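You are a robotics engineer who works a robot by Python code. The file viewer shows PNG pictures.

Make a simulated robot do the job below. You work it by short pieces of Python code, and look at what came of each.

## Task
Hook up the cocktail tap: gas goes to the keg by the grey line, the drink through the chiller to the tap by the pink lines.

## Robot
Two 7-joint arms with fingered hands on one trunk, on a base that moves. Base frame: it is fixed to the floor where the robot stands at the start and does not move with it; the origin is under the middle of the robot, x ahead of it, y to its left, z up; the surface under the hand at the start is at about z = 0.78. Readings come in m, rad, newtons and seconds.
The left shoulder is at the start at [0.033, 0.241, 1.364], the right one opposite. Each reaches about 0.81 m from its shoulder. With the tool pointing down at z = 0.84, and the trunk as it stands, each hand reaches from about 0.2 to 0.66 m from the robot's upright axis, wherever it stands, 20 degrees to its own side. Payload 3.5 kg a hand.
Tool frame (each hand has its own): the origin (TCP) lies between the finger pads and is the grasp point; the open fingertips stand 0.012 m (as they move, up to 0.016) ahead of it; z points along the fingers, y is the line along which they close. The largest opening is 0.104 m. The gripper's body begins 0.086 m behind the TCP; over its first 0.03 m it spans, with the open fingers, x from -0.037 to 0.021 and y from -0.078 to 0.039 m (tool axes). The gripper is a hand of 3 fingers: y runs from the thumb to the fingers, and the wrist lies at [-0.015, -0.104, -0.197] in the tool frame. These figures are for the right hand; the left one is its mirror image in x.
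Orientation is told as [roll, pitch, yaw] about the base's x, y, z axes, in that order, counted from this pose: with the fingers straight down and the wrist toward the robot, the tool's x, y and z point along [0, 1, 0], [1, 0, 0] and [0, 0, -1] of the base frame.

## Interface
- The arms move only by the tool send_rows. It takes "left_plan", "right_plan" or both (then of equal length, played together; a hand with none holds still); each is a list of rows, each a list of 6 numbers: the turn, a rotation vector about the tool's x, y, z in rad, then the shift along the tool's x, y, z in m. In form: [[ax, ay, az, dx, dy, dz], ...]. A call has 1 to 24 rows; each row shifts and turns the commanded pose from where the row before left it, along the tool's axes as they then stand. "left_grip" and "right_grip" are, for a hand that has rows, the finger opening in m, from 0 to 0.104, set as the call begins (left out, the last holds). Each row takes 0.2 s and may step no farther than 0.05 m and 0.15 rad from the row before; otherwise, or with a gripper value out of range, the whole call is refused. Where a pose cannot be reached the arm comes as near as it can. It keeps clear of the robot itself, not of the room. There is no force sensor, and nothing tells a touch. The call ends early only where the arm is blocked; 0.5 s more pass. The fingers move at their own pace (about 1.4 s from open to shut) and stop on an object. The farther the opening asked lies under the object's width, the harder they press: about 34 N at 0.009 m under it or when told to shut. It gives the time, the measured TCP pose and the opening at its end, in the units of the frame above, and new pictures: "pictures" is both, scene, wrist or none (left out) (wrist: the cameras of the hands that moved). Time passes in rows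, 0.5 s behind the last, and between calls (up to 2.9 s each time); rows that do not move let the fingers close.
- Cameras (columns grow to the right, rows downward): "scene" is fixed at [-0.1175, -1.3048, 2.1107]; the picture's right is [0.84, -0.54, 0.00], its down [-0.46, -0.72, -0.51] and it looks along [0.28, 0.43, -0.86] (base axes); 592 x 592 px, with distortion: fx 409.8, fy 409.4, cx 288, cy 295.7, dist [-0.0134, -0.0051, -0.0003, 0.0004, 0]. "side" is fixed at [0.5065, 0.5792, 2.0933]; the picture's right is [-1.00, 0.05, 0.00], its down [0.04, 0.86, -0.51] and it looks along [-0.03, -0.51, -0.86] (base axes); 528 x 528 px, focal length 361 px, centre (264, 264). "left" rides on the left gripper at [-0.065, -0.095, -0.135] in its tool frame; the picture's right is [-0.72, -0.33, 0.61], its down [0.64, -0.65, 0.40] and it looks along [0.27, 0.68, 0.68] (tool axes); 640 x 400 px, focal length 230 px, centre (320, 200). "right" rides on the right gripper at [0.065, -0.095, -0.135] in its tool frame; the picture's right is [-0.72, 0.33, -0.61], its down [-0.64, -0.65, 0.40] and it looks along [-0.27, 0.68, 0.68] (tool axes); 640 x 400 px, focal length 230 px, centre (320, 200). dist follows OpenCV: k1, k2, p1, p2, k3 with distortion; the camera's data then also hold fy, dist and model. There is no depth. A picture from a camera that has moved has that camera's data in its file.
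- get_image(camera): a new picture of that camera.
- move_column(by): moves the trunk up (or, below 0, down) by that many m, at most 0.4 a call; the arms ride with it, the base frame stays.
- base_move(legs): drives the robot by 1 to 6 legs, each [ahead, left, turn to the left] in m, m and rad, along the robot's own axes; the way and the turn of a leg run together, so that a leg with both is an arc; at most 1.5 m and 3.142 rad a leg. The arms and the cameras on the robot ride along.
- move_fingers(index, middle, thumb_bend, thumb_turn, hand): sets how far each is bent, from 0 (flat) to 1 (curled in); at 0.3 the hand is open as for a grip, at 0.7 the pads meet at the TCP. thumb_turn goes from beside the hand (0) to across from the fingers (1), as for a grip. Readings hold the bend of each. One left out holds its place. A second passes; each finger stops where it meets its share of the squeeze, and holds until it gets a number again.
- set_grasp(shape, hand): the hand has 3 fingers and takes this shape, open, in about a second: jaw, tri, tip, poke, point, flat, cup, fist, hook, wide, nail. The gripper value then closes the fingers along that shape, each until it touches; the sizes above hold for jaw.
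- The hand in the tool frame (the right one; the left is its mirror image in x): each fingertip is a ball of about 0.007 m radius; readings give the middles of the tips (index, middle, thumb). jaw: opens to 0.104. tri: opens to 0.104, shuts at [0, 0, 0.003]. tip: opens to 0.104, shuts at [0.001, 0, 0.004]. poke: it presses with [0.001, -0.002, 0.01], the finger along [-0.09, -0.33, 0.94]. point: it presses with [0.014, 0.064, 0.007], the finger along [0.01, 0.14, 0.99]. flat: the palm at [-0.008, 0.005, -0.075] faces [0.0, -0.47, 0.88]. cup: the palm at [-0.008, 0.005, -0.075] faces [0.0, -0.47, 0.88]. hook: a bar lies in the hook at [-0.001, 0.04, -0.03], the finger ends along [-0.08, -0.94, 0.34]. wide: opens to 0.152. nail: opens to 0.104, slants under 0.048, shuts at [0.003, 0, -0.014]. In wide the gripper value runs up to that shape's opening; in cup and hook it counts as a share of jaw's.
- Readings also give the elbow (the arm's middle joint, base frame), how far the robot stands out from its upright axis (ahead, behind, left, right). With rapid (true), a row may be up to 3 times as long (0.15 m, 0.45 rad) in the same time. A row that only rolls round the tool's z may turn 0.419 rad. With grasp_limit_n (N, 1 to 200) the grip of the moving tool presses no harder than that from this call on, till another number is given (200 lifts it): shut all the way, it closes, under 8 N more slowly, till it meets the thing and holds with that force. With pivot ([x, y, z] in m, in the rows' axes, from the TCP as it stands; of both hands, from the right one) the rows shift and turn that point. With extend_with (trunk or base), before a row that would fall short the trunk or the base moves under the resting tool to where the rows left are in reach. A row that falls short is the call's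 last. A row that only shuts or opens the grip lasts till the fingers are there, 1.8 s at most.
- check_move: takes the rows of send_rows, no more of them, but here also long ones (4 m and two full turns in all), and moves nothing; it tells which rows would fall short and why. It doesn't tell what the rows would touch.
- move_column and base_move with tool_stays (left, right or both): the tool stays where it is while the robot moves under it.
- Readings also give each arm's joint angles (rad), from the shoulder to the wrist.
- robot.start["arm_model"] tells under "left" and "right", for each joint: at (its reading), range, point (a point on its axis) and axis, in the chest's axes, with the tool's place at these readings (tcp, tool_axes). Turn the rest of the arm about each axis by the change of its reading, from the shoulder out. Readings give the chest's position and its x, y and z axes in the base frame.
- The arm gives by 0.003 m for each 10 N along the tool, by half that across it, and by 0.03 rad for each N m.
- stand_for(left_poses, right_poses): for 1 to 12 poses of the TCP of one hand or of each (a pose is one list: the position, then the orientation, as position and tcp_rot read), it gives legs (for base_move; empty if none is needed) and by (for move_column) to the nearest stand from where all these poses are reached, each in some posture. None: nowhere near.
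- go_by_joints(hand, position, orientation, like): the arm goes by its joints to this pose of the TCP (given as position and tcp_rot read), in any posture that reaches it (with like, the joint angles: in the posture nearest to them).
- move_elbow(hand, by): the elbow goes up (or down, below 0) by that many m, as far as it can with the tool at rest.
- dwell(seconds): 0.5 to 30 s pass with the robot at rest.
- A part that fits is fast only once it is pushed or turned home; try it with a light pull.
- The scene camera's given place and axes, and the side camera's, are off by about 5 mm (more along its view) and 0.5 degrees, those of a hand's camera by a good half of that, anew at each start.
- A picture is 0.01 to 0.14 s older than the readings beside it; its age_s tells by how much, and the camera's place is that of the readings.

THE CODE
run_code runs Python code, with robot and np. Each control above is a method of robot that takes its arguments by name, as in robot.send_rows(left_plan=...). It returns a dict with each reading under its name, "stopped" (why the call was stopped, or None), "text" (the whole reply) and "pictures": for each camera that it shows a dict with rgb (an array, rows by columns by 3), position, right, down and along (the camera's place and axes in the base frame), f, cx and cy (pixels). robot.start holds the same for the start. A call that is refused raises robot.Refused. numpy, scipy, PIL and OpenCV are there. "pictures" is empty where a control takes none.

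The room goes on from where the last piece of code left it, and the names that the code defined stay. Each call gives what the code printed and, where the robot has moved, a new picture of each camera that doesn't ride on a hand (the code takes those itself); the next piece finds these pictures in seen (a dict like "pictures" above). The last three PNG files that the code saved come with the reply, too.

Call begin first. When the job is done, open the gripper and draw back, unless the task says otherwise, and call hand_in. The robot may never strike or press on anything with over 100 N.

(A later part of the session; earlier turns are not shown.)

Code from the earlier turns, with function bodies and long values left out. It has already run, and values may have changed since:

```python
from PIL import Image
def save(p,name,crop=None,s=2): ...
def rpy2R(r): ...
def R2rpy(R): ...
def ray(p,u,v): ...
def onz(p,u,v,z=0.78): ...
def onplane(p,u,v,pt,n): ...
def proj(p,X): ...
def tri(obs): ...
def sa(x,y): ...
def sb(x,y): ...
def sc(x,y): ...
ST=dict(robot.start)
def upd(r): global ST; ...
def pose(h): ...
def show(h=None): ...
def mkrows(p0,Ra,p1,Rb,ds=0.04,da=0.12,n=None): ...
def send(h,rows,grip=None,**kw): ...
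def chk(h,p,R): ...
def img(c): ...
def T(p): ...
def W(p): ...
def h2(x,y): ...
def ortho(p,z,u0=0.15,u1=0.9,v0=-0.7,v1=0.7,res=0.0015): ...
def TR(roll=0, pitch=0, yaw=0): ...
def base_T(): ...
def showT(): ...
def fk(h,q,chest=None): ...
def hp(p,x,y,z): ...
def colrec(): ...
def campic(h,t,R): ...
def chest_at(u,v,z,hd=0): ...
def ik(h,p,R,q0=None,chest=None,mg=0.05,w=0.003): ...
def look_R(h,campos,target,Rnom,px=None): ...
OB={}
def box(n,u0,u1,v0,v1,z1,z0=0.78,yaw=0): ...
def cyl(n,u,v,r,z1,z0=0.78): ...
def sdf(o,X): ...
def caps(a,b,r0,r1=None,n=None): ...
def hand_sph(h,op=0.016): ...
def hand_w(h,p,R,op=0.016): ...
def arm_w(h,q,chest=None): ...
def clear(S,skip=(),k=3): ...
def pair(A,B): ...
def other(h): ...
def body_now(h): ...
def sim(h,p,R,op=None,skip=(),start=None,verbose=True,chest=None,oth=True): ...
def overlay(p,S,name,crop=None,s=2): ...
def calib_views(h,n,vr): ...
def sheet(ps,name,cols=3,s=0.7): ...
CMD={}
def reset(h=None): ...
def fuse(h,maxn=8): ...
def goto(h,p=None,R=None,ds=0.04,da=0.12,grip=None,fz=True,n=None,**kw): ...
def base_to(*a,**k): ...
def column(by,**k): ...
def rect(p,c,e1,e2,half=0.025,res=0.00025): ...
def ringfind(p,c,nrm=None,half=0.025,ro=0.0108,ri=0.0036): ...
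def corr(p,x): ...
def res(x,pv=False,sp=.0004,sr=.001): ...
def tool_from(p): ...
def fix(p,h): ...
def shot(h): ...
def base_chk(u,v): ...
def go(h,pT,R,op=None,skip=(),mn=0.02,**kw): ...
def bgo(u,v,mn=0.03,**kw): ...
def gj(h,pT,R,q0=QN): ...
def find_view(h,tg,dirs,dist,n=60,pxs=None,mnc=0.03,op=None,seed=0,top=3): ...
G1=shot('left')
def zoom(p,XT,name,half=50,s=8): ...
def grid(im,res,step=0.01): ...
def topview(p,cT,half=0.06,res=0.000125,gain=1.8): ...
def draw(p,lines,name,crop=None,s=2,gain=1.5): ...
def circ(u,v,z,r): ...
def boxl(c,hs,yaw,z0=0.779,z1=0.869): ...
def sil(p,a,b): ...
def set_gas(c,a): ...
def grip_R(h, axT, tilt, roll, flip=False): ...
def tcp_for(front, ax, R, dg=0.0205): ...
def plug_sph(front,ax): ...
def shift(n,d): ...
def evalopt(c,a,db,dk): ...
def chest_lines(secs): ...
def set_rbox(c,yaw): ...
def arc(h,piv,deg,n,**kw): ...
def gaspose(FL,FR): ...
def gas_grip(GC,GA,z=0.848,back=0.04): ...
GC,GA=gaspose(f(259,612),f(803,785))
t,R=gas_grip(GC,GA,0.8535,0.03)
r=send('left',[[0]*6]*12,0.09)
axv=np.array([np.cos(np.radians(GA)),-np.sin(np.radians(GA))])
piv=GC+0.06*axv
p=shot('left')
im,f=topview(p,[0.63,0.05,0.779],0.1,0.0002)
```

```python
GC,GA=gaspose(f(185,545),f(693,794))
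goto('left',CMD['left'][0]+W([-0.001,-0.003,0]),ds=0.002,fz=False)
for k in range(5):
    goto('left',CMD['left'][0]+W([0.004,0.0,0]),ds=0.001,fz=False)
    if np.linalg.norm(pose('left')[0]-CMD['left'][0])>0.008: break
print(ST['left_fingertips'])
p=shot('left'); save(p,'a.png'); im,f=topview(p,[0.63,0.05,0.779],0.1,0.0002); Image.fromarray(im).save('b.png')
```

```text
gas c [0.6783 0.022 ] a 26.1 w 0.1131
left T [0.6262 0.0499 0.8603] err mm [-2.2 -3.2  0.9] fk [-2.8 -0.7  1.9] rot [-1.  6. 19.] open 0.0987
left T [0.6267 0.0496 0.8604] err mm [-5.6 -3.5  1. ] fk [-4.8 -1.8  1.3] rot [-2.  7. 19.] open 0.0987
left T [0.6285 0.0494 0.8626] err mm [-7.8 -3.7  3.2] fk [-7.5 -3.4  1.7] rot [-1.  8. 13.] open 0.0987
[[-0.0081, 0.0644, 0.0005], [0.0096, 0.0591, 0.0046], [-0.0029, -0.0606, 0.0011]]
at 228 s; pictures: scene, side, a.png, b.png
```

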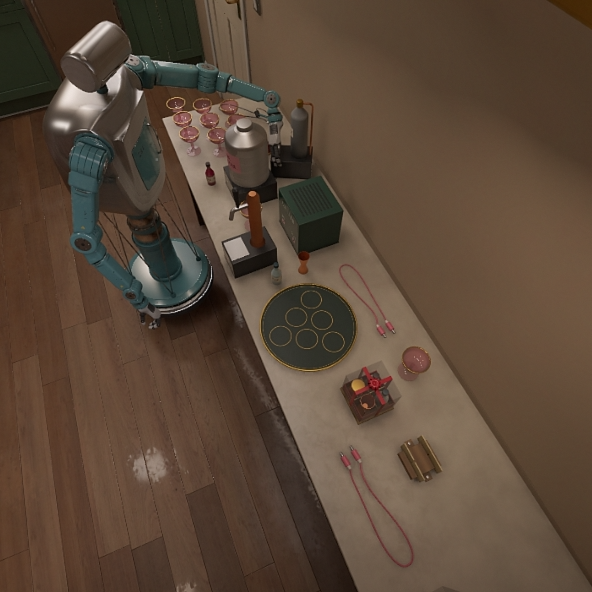

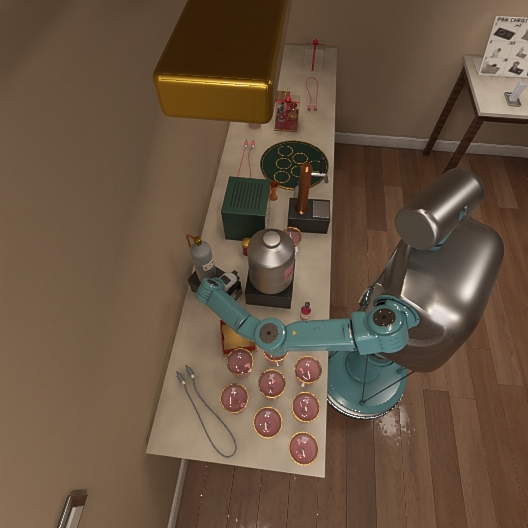

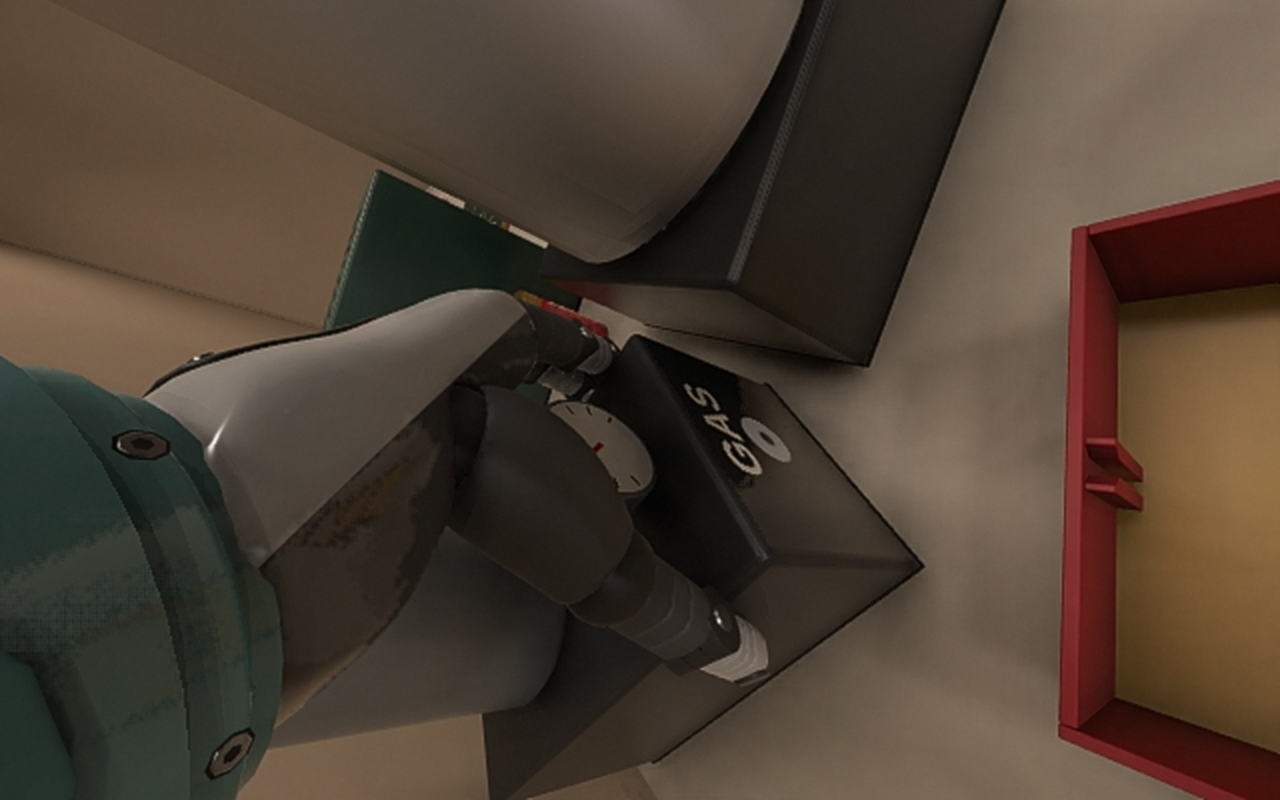

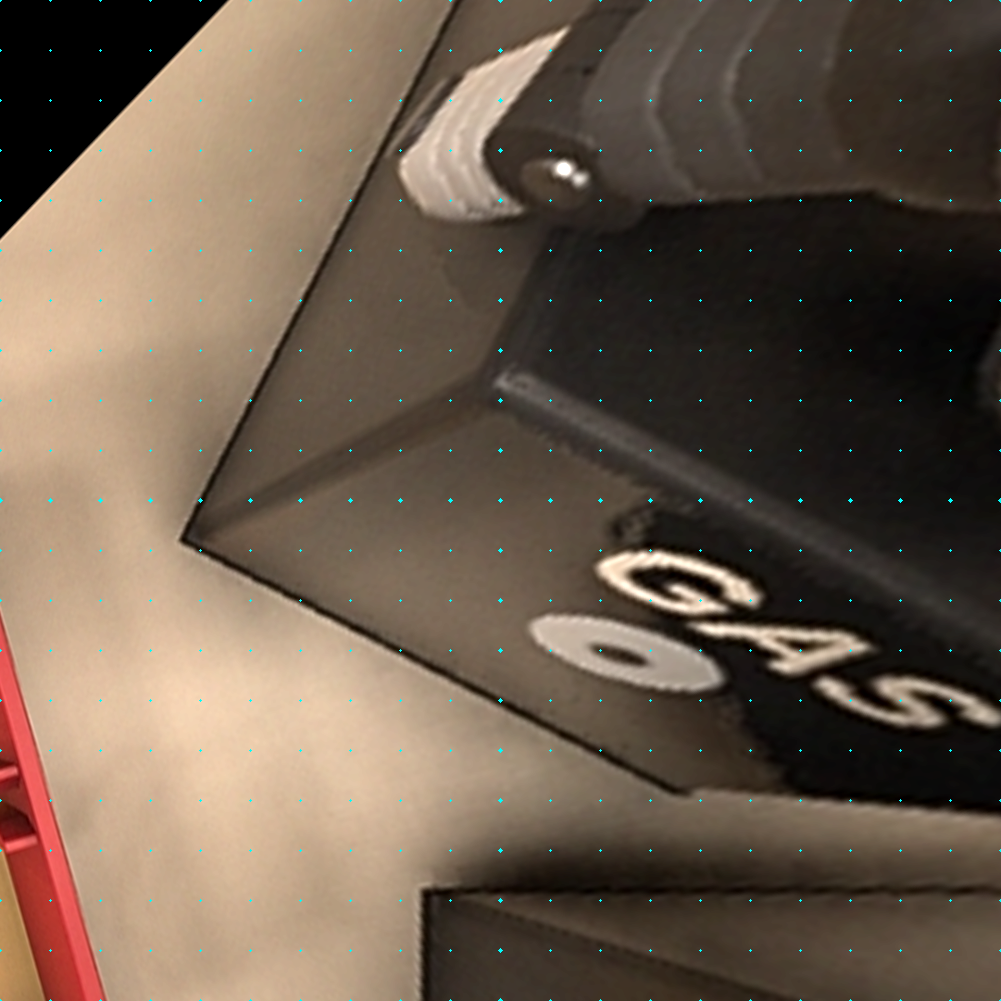

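```python
GC,GA=gaspose(f(181,541),f(688,794))
t,R=gas_grip(GC,GA,0.8535,0.03)
goto('left',pose('left')[0]-W([0.001,0,0.002]),R,fz=False,ds=0.003)
send('left',[[0]*6]*6,0.136); print(ST['left_opening'])
goto('left',W(t),R,ds=0.005)
icr=GC+0.068*np.array([np.cos(np.radians(GA)),-np.sin(np.radians(GA))])
for bc,by in[((0.56,0.205),15),((0.55,0.222),15),((0.53,0.215),15),((0.44,0.15),0)]:
  set_rbox(bc,by); print(bc)
  for a in(27,33,38,43,48):
    c=icr-0.068*np.array([np.cos(np.radians(a)),-np.sin(np.radians(a))])
    port,ax=set_gas(c,a); best=(-9,)
    for roll in(-10,-5,0,5,10,15,20,25,30):
        R=grip_R('left',ax,12,roll); w=clear(plug_sph(port-ax*0.018,ax),skip=('gasb',))
        for d,op in((0.018,0.019),(0,0.019),(0,0.03)):
            w+=clear(hand_w('left',W(tcp_for(port-ax*d,ax,R)),R,op),skip=('gasb','gauge'))
        best=max(best,(*sorted(w)[0],roll))
    print('   ',a,c.round(3),best)
set_rbox((0.56,0.205),15); _=set_gas(GC,GA)
```

```text
gas c [0.6784 0.0224] a 26.5 w 0.1133
left T [0.6264 0.0489 0.8615] err mm [-1.1 -0.4  0.9] fk [-0.7  0.6  1.6] rot [-8.  8.  5.] open 0.0991
0.138
left T [0.6229 0.0512 0.8525] err mm [-1.8  2.  -1. ] fk [-0.7  0.8  0.1] rot [ 1.  2. -0.] open 0.138
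(0.56, 0.205)
    27 [0.679 0.023] (-0.006, 'kegb', 30)
    33 [0.682 0.029] (0.0038, 'kegb', 20)
    38 [0.686 0.034] (0.007, 'rbox', 0)
    43 [0.69  0.038] (-0.0003, 'rbox', 0)
    48 [0.694 0.043] (-0.0098, 'rbox', 15)
(0.55, 0.222)
    27 [0.679 0.023] (-0.006, 'kegb', 30)
    33 [0.682 0.029] (0.0051, 'g0', 25)
    38 [0.686 0.034] (0.0156, 'rbox', 15)
    43 [0.69  0.038] (0.0184, 'rbox', -5)
    48 [0.694 0.043] (0.0092, 'rbox', 0)
(0.53, 0.215)
    27 [0.679 0.023] (-0.006, 'kegb', 30)
    33 [0.682 0.029] (0.0051, 'g0', 25)
    38 [0.686 0.034] (0.0142, 'rbox', 15)
    43 [0.69  0.038] (0.0171, 'rbox', -5)
    48 [0.694 0.043] (0.0076, 'rbox', 30)
(0.44, 0.15)
    27 [0.679 0.023] (-0.006, 'kegb', 30)
    33 [0.682 0.029] (0.0051, 'g0', 25)
    38 [0.686 0.034] (0.0177, 'g0', 20)
    43 [0.69  0.038] (0.026, 'gauge', 30)
    48 [0.694 0.043] (0.026, 'gauge', 25)
at 233 s; pictures: scene, side
```

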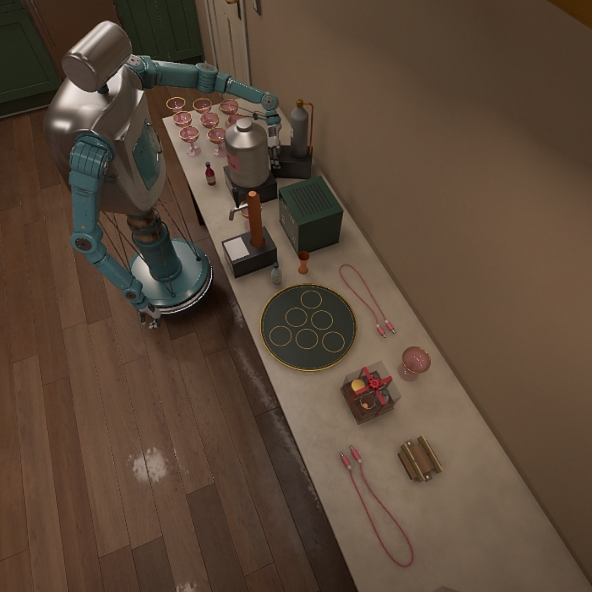

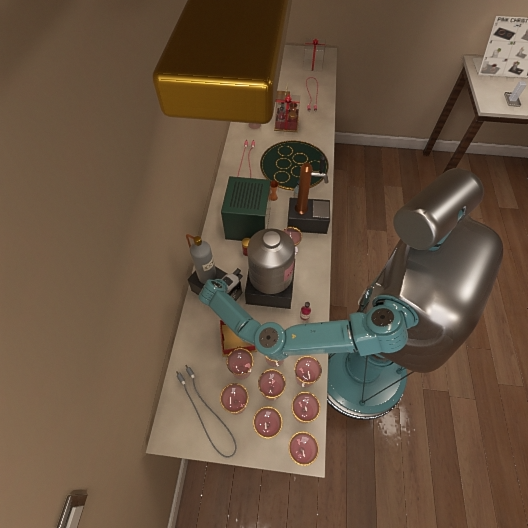

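```python
def swing(GC,GA,degs,back=0.03):
    t,R=gas_grip(GC,GA,0.8535,back)
    goto('left',W(t),R,ds=0.005)
    r=send('left',[[0]*6]*12,0.09); print(r['left_opening'],r['left_fingertips'],T(r['left_position']))
    goto('left',CMD['left'][0]+W([0,0,0.006]),ds=0.003,fz=False)
    piv=GC+0.068*np.array([np.cos(np.radians(GA)),-np.sin(np.radians(GA))])
    for d in degs:
        arc('left',piv,-d,int(abs(d))+1)
        if np.linalg.norm(pose('left')[0]-CMD['left'][0])>0.009: print('lag stop'); break
    goto('left',pose('left')[0],pose('left')[1],fz=False,ds=0.003)
    send('left',[[0]*6]*6,0.136); print(ST['left_opening'])
swing(GC,GA,[5,5])
p=shot('left'); im,f=topview(p,[0.63,0.07,0.779],0.1,0.0002); Image.fromarray(im).save('b.png')
```

```text
left T [0.6221 0.0501 0.8521] err mm [-2.7  0.9 -1.4] fk [-0.3  1.7  0.7] rot [-0.  4. -0.] open 0.1393
0.1224 [[-0.0064, 0.0633, 0.0014], [0.0108, 0.0596, 0.0023], [0.0007, -0.0753, -0.0075]] [0.6215 0.0477 0.855 ]
left T [0.6217 0.0456 0.8602] err mm [-2.7 -3.7  0.9] fk [-1.8 -3.7  1.2] rot [-1.  3. -3.] open 0.1133
T [0.6252 0.0533 0.862 ] err [-4.7 -5.8  2.7] rot [-7.  8.  2.] 0.1088 [[-0.0067, 0.0646, 0.0016], [0.0104, 0.055, 0.0054], [-0.0013, -0.0648, -0.0011]] None
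T [0.6311 0.0618 0.8637] err [-5.1 -6.6  4.4] rot [-12.  10.   7.] 0.108 [[-0.0057, 0.0633, 0.0009], [0.0102, 0.0543, 0.005], [0.0006, -0.0664, -0.0011]] None
lag stop
left T [0.6319 0.0615 0.8655] err mm [ 0.9 -0.3  1.8] fk [0.6 0.5 1.1] rot [ 9. -5. 10.] open 0.1045
0.1364
at 244 s; pictures: scene, side, b.png
```

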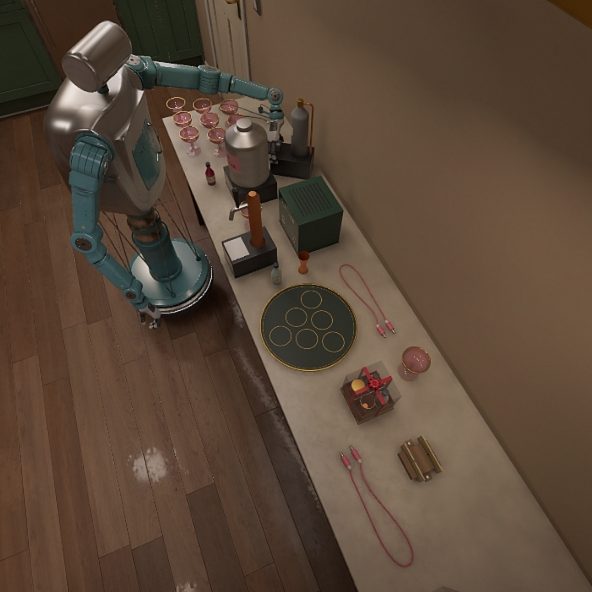

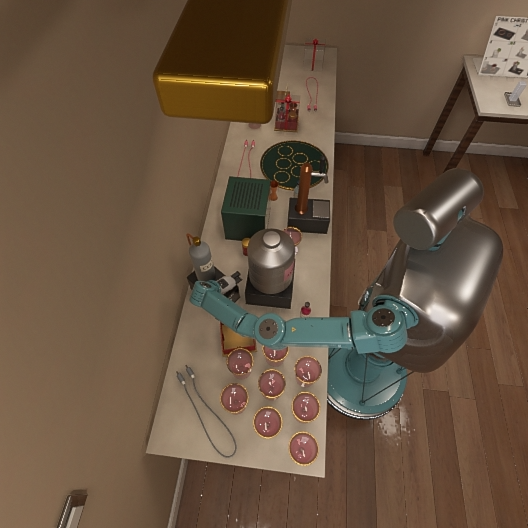

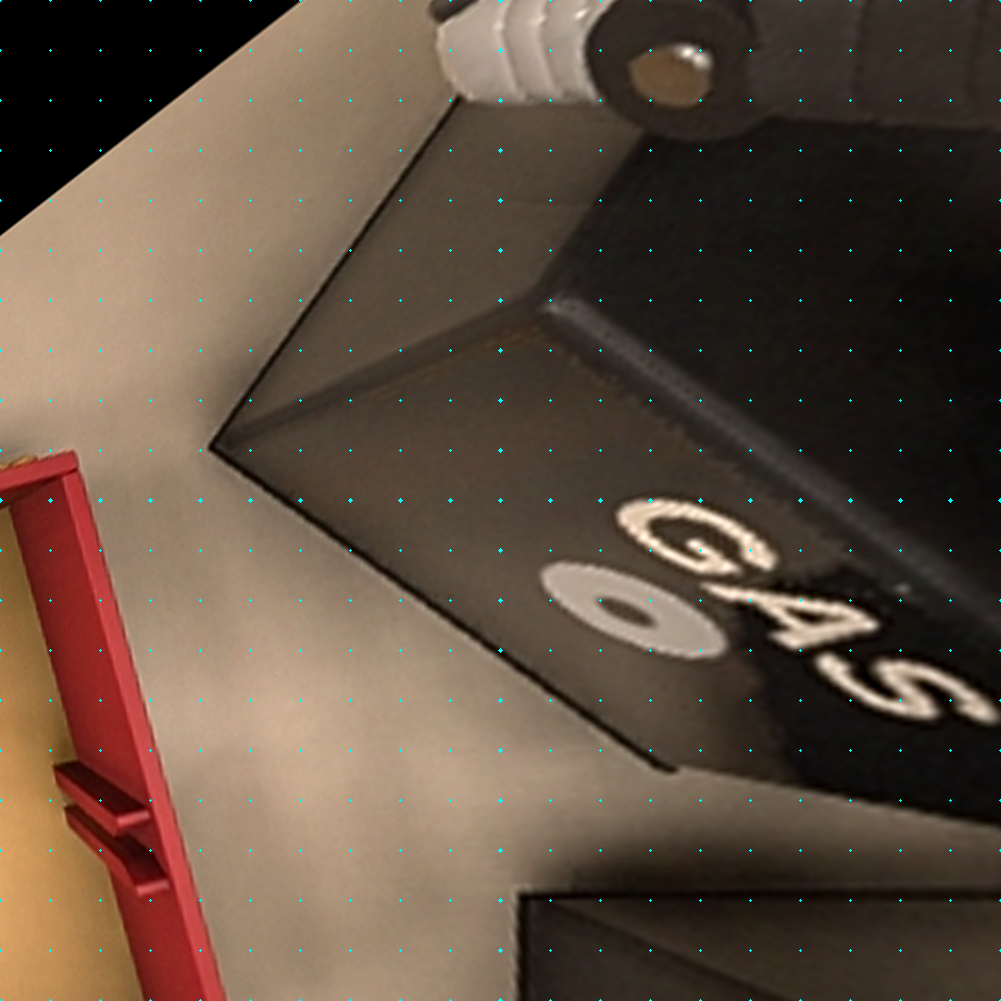

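```python
GC,GA=gaspose(f(209,447),f(675,773))
def swing(GC,GA,degs,back=0.03,z=0.857):
    t,R=gas_grip(GC,GA,z,back)
    goto('left',W(t),R,ds=0.005)
    r=send('left',[[0]*6]*12,0.09); print(r['left_opening'],r['left_fingertips'],T(r['left_position']))
    goto('left',CMD['left'][0]+W([0,0,0.006]),ds=0.003,fz=False)
    piv=GC+0.068*np.array([np.cos(np.radians(GA)),-np.sin(np.radians(GA))])
    for d in degs:
        arc('left',piv,-d,int(abs(d))+1)
        if np.linalg.norm(pose('left')[0]-CMD['left'][0])>0.009: print('lag stop'); break
    goto('left',pose('left')[0],pose('left')[1],fz=False,ds=0.003)
    send('left',[[0]*6]*6,0.136); print(ST['left_opening'])
swing(GC,GA,[4,4.5])
goto('left',CMD['left'][0]+W([0,0,0.05]),ds=0.015)
p=shot('left'); im,f=topview(p,[0.63,0.07,0.779],0.1,0.0002); Image.fromarray(im).save('b.png'); GP1=p; save(p,'a.png')
```

```text
gas c [0.6832 0.0295] a 35.0 w 0.1137
left T [0.6324 0.0641 0.8555] err mm [-1.6  0.3 -1.5] fk [-0.3  1.6 -0.5] rot [ 0.  7. -9.] open 0.1364
0.1101 [[-0.0062, 0.0648, -0.0013], [0.0111, 0.0618, 0.0014], [0.002, -0.0671, -0.0012]] [0.6338 0.0653 0.8586]
left T [0.6339 0.065  0.8621] err mm [ 0.   1.1 -0.7] fk [-0.8  1.3 -1.5] rot [ 6. -1. -1.] open 0.11
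T [0.6369 0.066  0.8621] err [-2.3 -5.  -0.7] rot [-1.  2.  3.] 0.1109 [[-0.0041, 0.0667, -0.0013], [0.0104, 0.0633, 0.0016], [-0.0021, -0.0602, 0.0014]] None
T [0.6404 0.073  0.8639] err [-5.4 -5.6  1.1] rot [-12.   3.  28.] 0.1077 [[-0.0055, 0.0684, -0.0023], [0.0108, 0.0642, 0.0019], [-0.0007, -0.0616, 0.0013]] None
left T [0.6363 0.0701 0.865 ] err mm [-4.1 -2.9  1.1] fk [-3.8 -4.   0.9] rot [-11.   4.  18.] open 0.1091
0.1369
left T [0.635  0.0724 0.9142] err mm [-5.4 -0.6  0.3] fk [-5.4  0.4 -1.2] rot [-5. -4. 15.] open 0.1369
at 256 s; pictures: scene, side, b.png, a.png
```

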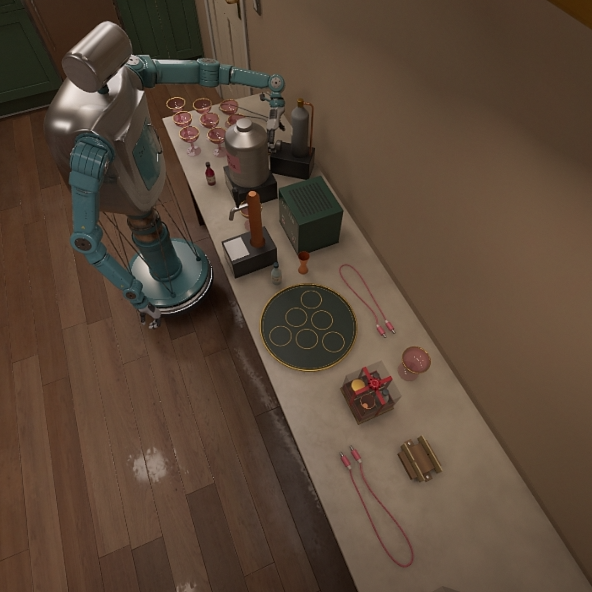

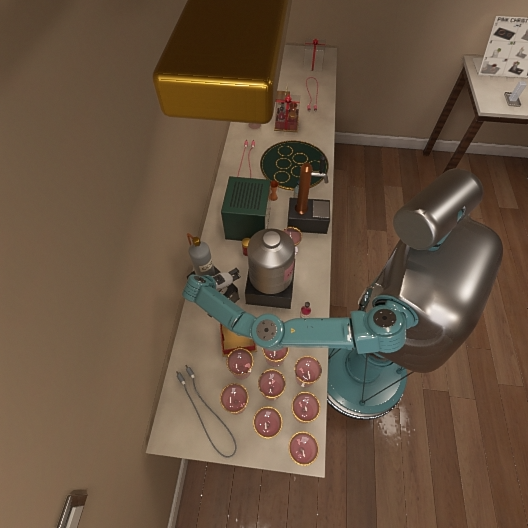

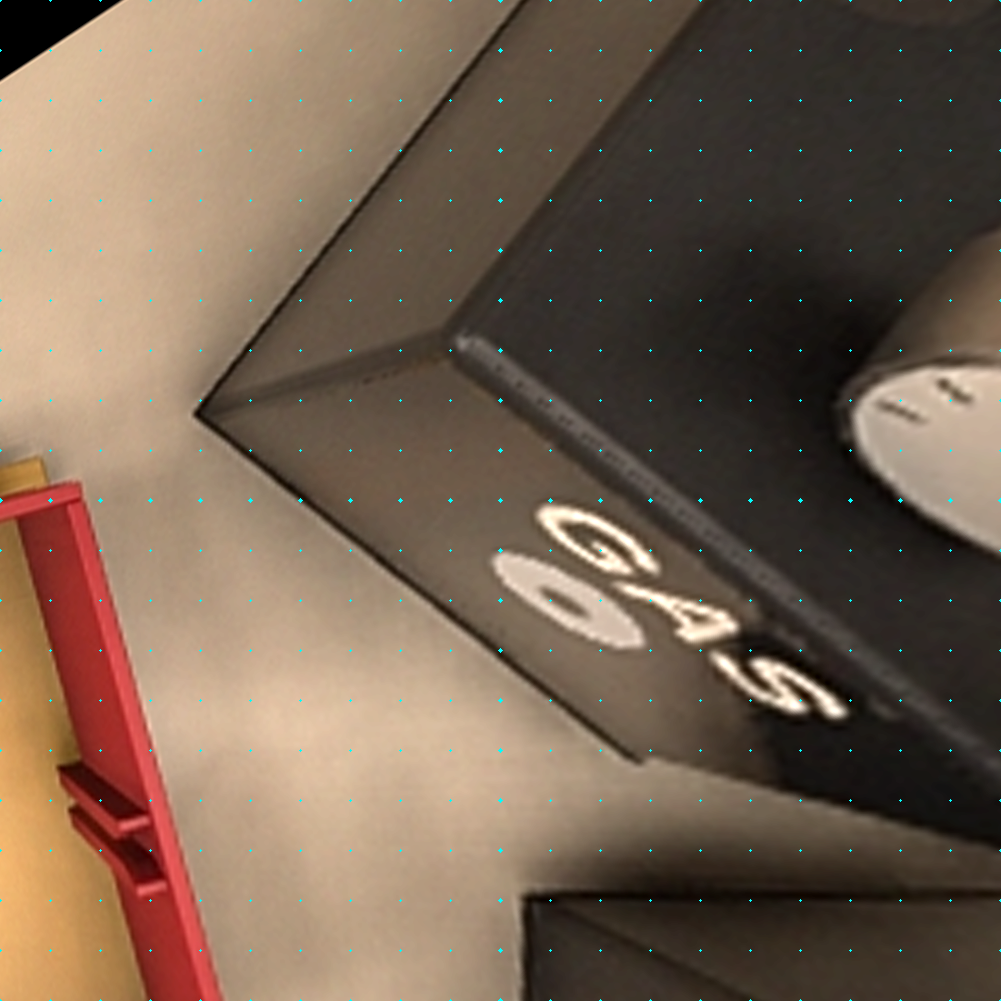

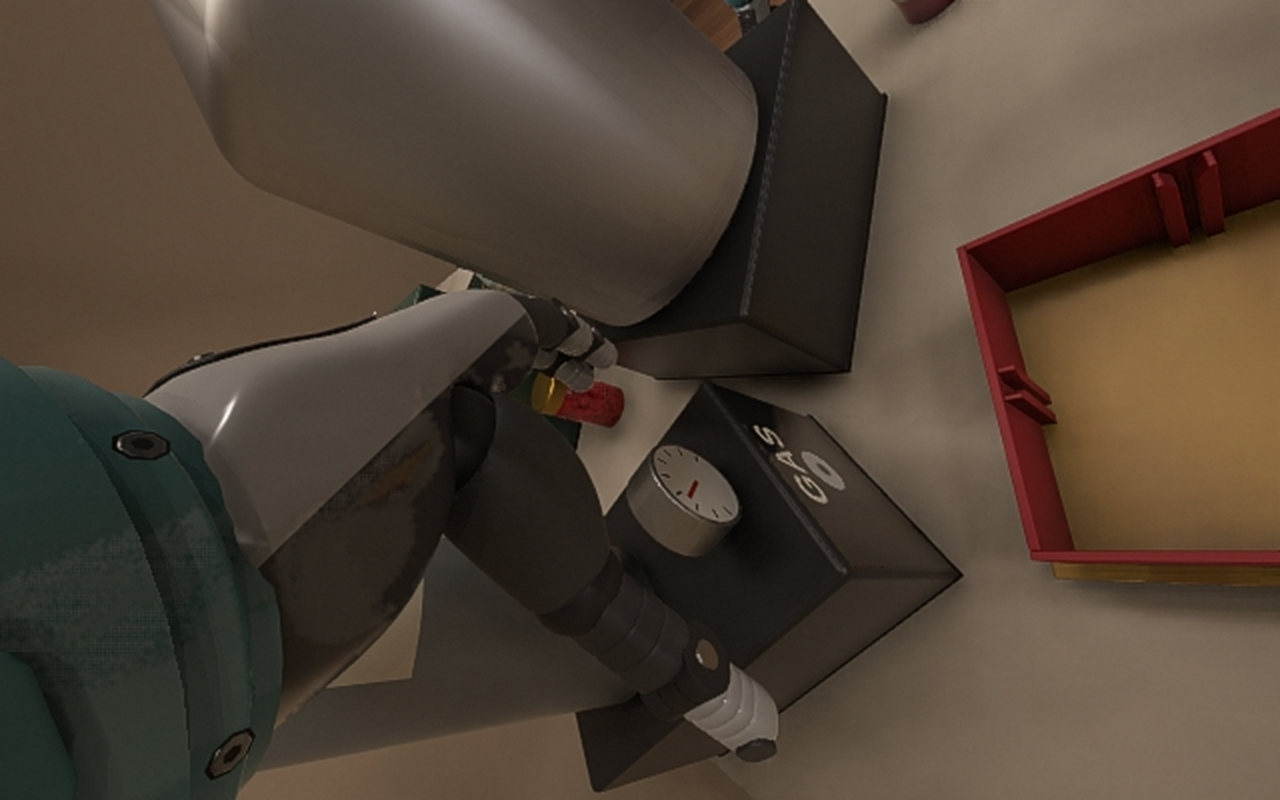

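```python
GC,GA=gaspose(f(195,412),f(640,765)); reset('left')
set_gas(GC,GA)
goto('left',CMD['left'][0]+W([-0.01,0.01,0.06]),ds=0.02)
upd(robot.set_grasp(shape='jaw',hand='left'))
go('left',[0.61,0.16,1.02],TR(5,0,-70),op=0.03,mn=0.012)
go('left',[0.61,0.24,1.0],TR(0,0,10))
p=shot('left'); im,f=topview(p,[0.53,0.22,0.781],0.15,0.0003); Image.fromarray(im).save('b.png'); save(p,'a.png')
```

```text
gas c [0.6842 0.0299] a 38.4 w 0.1136
left T [0.6276 0.0841 0.9735] err mm [ 2.5  1.7 -0.7] fk [1.5 0.9 0.7] rot [0. 0. 0.] open 0.1369
sim left ikerr 0.0000 [(0.052, 'h:gauge'), (0.0571, 'h:gas'), (0.0625, 'h:keg'), (0.0873, 'a:gas')] other 0.351 q [ 1.46  1.17 -1.3   1.65  1.61 -1.   -0.35]
left T [0.6103 0.1595 1.0213] err mm [ 0.3 -0.5  1.3] fk [ 0.  -1.2 -0.8] rot [6. 5. 6.] open 0.029
sim left ikerr 0.0000 [(0.0922, 'h:gas'), (0.0989, 'h:keg'), (0.1079, 'h:gauge'), (0.1107, 'h:g0')] other 0.351 q [ 1.42  1.25 -1.34  1.96  0.85 -1.45  1.38]
left T [0.6106 0.2404 1.0014] err mm [0.6 0.4 1.4] fk [-0.3 -0.9  1.5] rot [ 2. -3. -4.] open 0.029
at 264 s; pictures: scene, side, b.png, a.png
```

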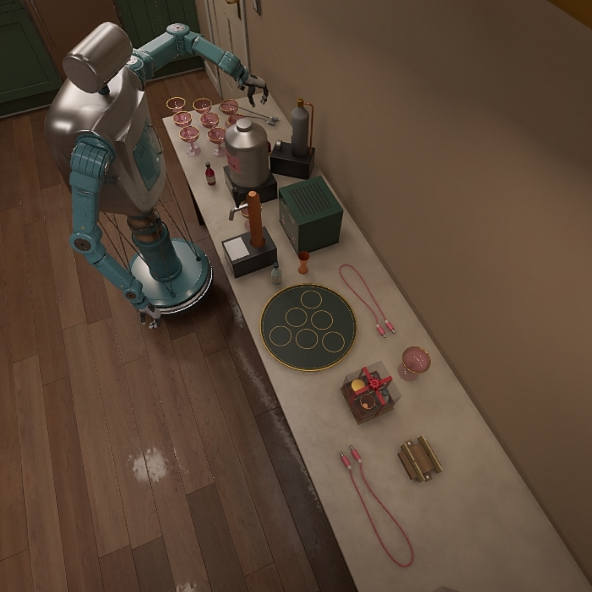

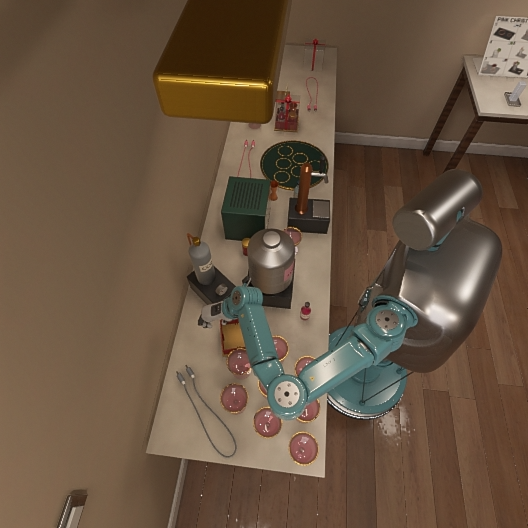

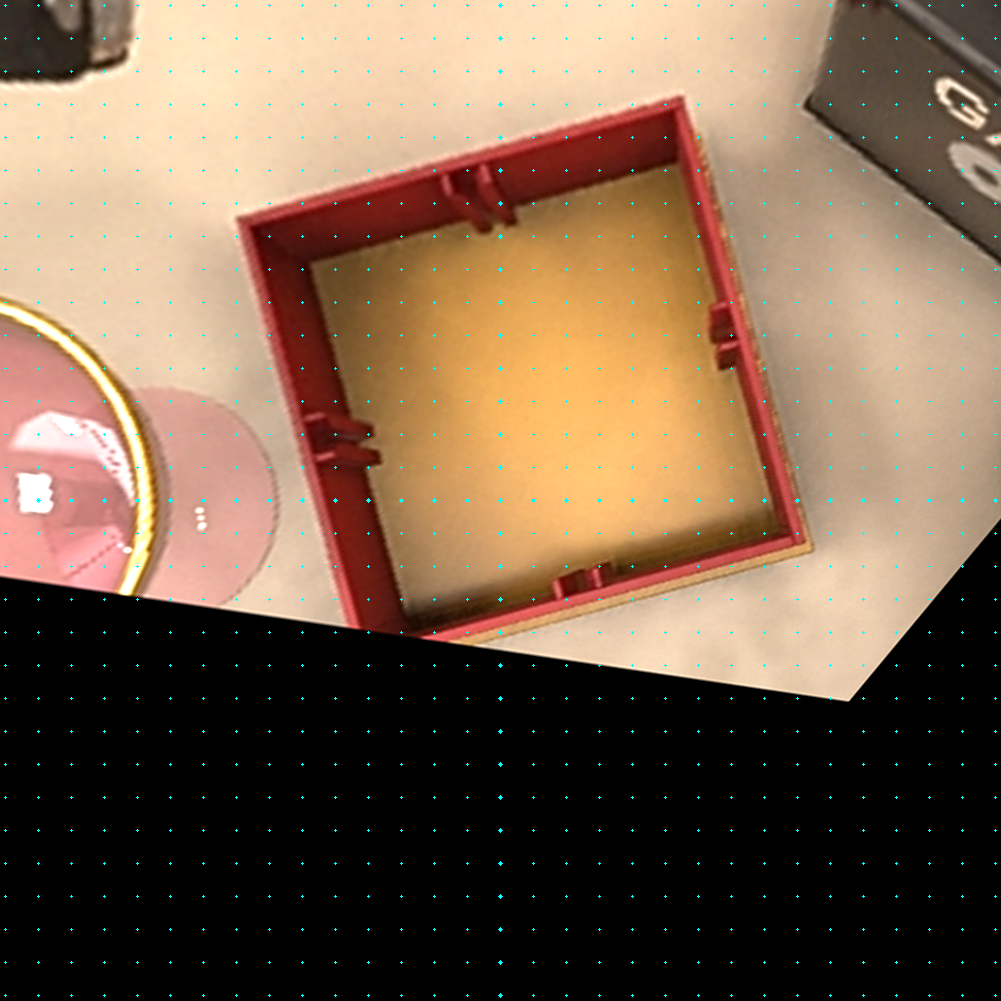

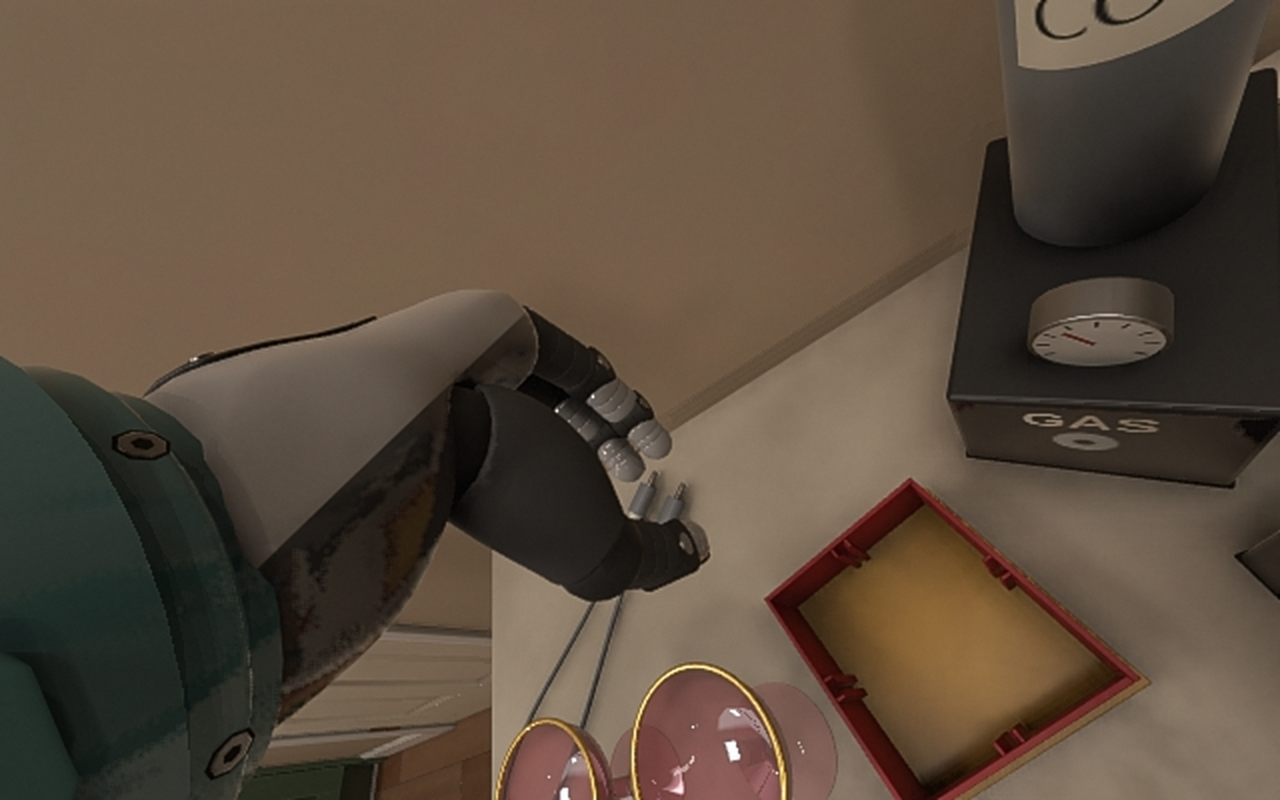

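```python
for i in range(8):
    o=OB['g%d'%i]; OB['g%d'%i]=(o[0],o[1]+np.array([0.007,-0.006,0]),o[2],o[3])
Rb=TR(0,0,15)
go('left',[0.6085,0.247,0.87],Rb,mn=0.01,ds=0.03)
goto('left',W([0.6085,0.247,0.824]),Rb,ds=0.01)
r=send('left',[[0]*6]*4,0.0,grasp_limit_n=12); print(r['left_opening'])
arc('left',(0.56,0.205),7,4)
goto('left',CMD['left'][0]+W([-0.003,0.011,0.0]),ds=0.004)
r=send('left',[[0]*6]*3,0.03)
goto('left',CMD['left'][0]+W([0,0,0.12]),ds=0.02)
p=shot('left'); GP2=p; im,f=topview(p,[0.57,0.2,0.834],0.12,0.00024); Image.fromarray(im).save('b.png'); save(p,'a.png')
```

```text
sim left ikerr 0.0000 [(0.0241, 'h:rbox'), (0.037, 'h:g0'), (0.0791, 'h:table'), (0.0829, 'a:g0')] other 0.351 q [ 1.24  1.16 -1.54  1.82  0.62 -1.24  1.66]
left T [0.6074 0.2471 0.8694] err mm [-1.1  0.1 -0.6] fk [-0.7 -0.3  0.6] rot [ 7.  3. -5.] open 0.0292
left T [0.6092 0.2476 0.8239] err mm [ 0.7  0.6 -0.1] fk [ 0.9 -0.3 -0.9] rot [ 7.  3. -5.] open 0.0292
0.0001
T [0.6022 0.255  0.8235] err [-0.9  2.3 -0.5] rot [-1.  3. -0.] 0.0001 [[-0.0048, 0.0032, 0.0045], [0.0115, 0.0043, 0.0035], [0.0004, -0.0105, 0.0029]] None
left T [0.5996 0.2665 0.8258] err mm [-0.5  2.8  1.8] fk [0.1 2.6 1.3] rot [-0.  1. -0.] open 0.0001
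left T [0.5986 0.2651 0.9429] err mm [-1.4  1.  -1.3] fk [-0.7  1.1  0.7] rot [-1.  2. -0.] open 0.032
at 276 s; pictures: scene, side, b.png, a.png
```

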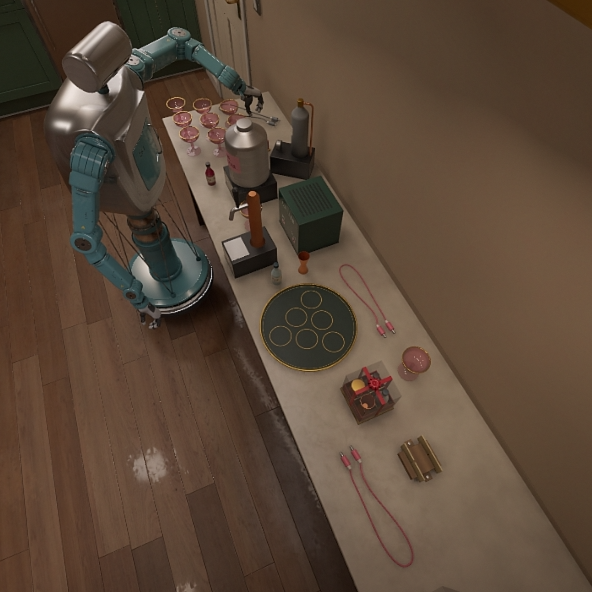

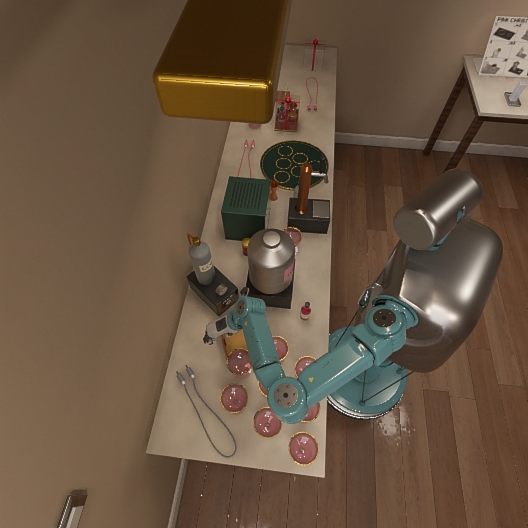

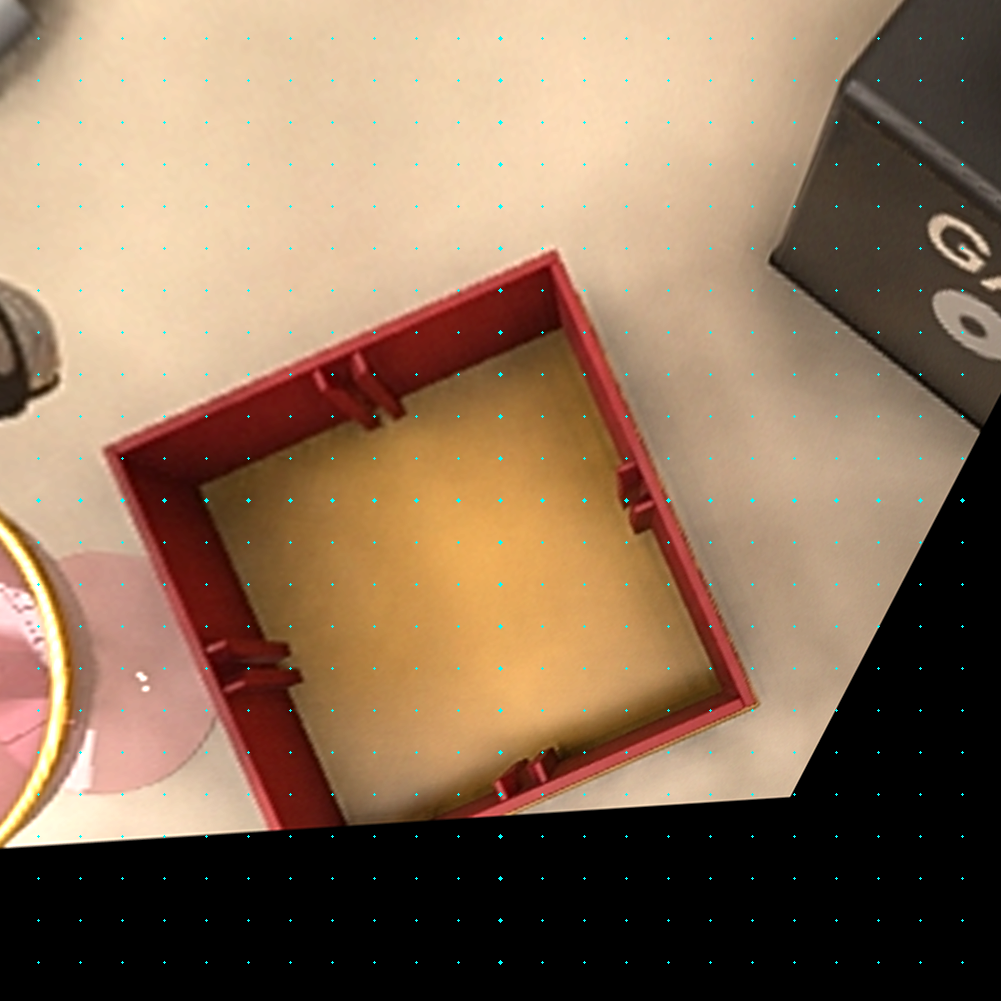

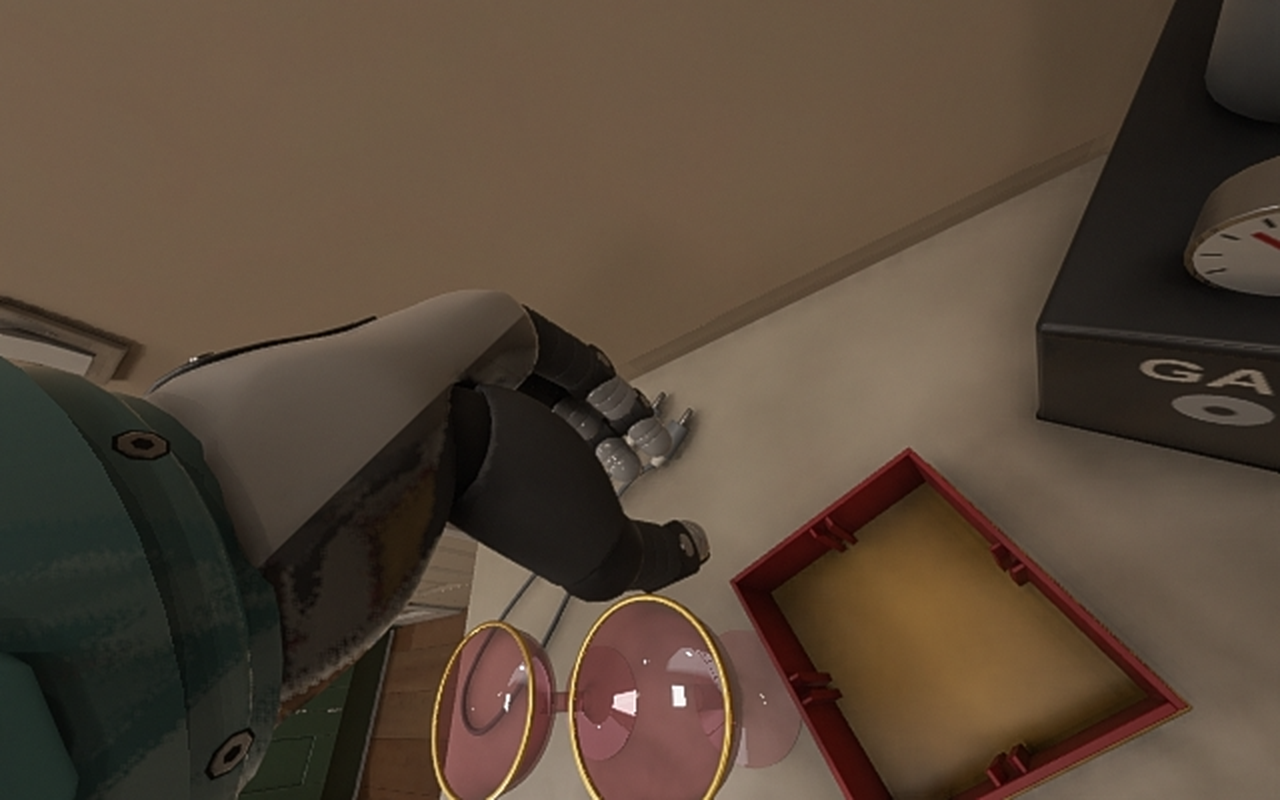

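```python
set_rbox((0.5515,0.217),24)
port,ax=set_gas(GC,GA); GV=[GP1,GP2]
Ri=grip_R('left',ax,15,10)
for pt,R in [([0.6,0.2,1.0],TR(0,-10,-30)),([0.61,0.17,0.93],TR(5,-15,-75)),([0.6,0.14,0.92],Ri)]:
    go('left',pt,R,mn=0.015); GV.append(shot('left'))
obs=[];vis=[]
for p in GV:
    uv,s,v,X=ringfind(p,W(port),nrm=W(-ax),ro=0.012,ri=0.0037); print(s,T(X)); vis.append({'rgb':v})
    if s>0.8: obs.append((p,*uv))
X,e=tri(obs); print(T(X),e,port); GPORT=T(X); GAX=ax
sheet(vis,'a.png',5,1); sheet(GV[2:],'b.png',2,1)
# plug B on the table
im,f=topview(G1,[0.725,0.365,0.7885])
PB_tail=f(420,724); PB_tip=f(746,412); PA_tail=f(207,497); PA_tip=f(536,190); print(PB_tail,PB_tip,PA_tail,PA_tip)
axB=PB_tip-PB_tail; axB/=np.linalg.norm(axB); frontB=PB_tail+0.043*axB
for tilt,roll in((15,-8),(20,-8)):
  R=grip_R('left',axB,tilt,roll); t=tcp_for(frontB,axB,R)
  for bv,hd,z in[(0.35,-50,1.22),(0.35,-60,1.22),(0.4,-60,1.2)]:
    ch=chest_at(-0.015,bv,z,hd); q,e=ik('left',W(t),R,[1.3,0.9,-1.4,0.9,1.5,-0.7,-0.8],ch)
    print(tilt,roll,bv,hd,z,'%.4f'%e,q.round(2),clear(arm_w('left',q,ch)),clear(hand_w('left',W(t),R,0.024)))
```

```text
sim left ikerr 0.0000 [(0.0565, 'h:g0'), (0.0907, 'h:keg'), (0.1059, 'h:rbox'), (0.1197, 'h:gauge')] other 0.351 q [ 1.39  1.4  -1.41  2.04  0.89 -0.83  0.83]
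left T [0.5993 0.2005 0.9988] err mm [-0.7  0.5 -1.2] fk [-0.3 -0.7 -0.6] rot [-2. -2. -2.] open 0.032
sim left ikerr 0.0001 [(0.0528, 'h:gauge'), (0.0633, 'h:gasb'), (0.078, 'h:rbox'), (0.0841, 'h:g0')] other 0.351 q [ 1.1   1.25 -1.26  1.58  2.04 -0.57 -0.95]
left T [0.6107 0.1693 0.9298] err mm [ 0.7 -0.7 -0.2] fk [ 1.9 -0.1  0.7] rot [-7.  1. -5.] open 0.032
sim left ikerr 0.0000 [(0.0353, 'h:gauge'), (0.0534, 'h:gasb'), (0.0723, 'h:rbox'), (0.1058, 'a:wall')] other 0.351 q [ 1.28  0.89 -1.32  1.02  2.27 -1.31 -1.93]
left T [0.5995 0.1403 0.9213] err mm [-0.5  0.3  1.3] fk [-0.1 -0.3  1.2] rot [ 1. -5. -5.] open 0.032
0.9427081346511841 [0.6123 0.084  0.8222]
0.9350053668022156 [0.6132 0.0852 0.8302]
0.9728593230247498 [0.6134 0.0854 0.8287]
0.9749817848205566 [0.6137 0.0858 0.828 ]
0.9652188420295715 [0.6129 0.0848 0.8262]
[0.6133 0.0857 0.8277] [array([-1.8,  0.5]), array([-1.8,  1.4]), array([0.2, 0.6]), array([ 0.4, -0.1]), array([-0.5,  0.3])] [0.6137 0.0858 0.829 ]
[0.6945 0.3725 0.7885] [0.7335 0.3317 0.7885] [0.7229 0.3991 0.7885] [0.7612 0.358  0.7885]
15 -8 0.35 -50 1.22 0.0002 [ 0.94  1.01 -1.04  0.59  2.06 -1.27 -2.32] [(0.0232, 'wall'), (0.1049, 'g4'), (0.1274, 'table')] [(-0.0028, 'table'), (0.0263, 'wall'), (0.0757, 'g0')]
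15 -8 0.35 -60 1.22 0.0002 [ 0.65  1.31 -1.09  0.78  2.44 -1.13 -2.4 ] [(0.023, 'wall'), (0.1175, 'g4'), (0.1274, 'table')] [(-0.0028, 'table'), (0.0263, 'wall'), (0.0757, 'g0')]
15 -8 0.4 -60 1.2 0.0002 [ 0.8   1.31 -1.15  0.89  2.34 -1.1  -2.24] [(0.023, 'wall'), (0.1174, 'g4'), (0.1274, 'table')] [(-0.0028, 'table'), (0.0263, 'wall'), (0.0757, 'g0')]
20 -8 0.35 -50 1.22 0.0002 [ 0.85  1.09 -1.01  0.73  2.13 -1.17 -2.36] [(0.0345, 'wall'), (0.1022, 'g4'), (0.1245, 'table')] [(-0.0033, 'table'), (0.0377, 'wall'), (0.0729, 'g0')]
20 -8 0.35 -60 1.22 0.0002 [ 0.6   1.37 -1.14  0.87  2.59 -1.02 -2.51] [(0.0343, 'wall'), (0.107, 'g4'), (0.1245, 'table')] [(-0.0033, 'table'), (0.0377, 'wall'), (0.0729, 'g0')]
20 -8 0.4 -60 1.2 0.0002 [ 0.76  1.37 -1.19  0.98  2.46 -0.98 -2.34] [(0.0344, 'wall'), (0.1069, 'g4'), (0.1245, 'table')] [(-0.0033, 'table'), (0.0377, 'wall'), (0.0729, 'g0')]
at 282 s; pictures: scene, side, a.png, b.png
```

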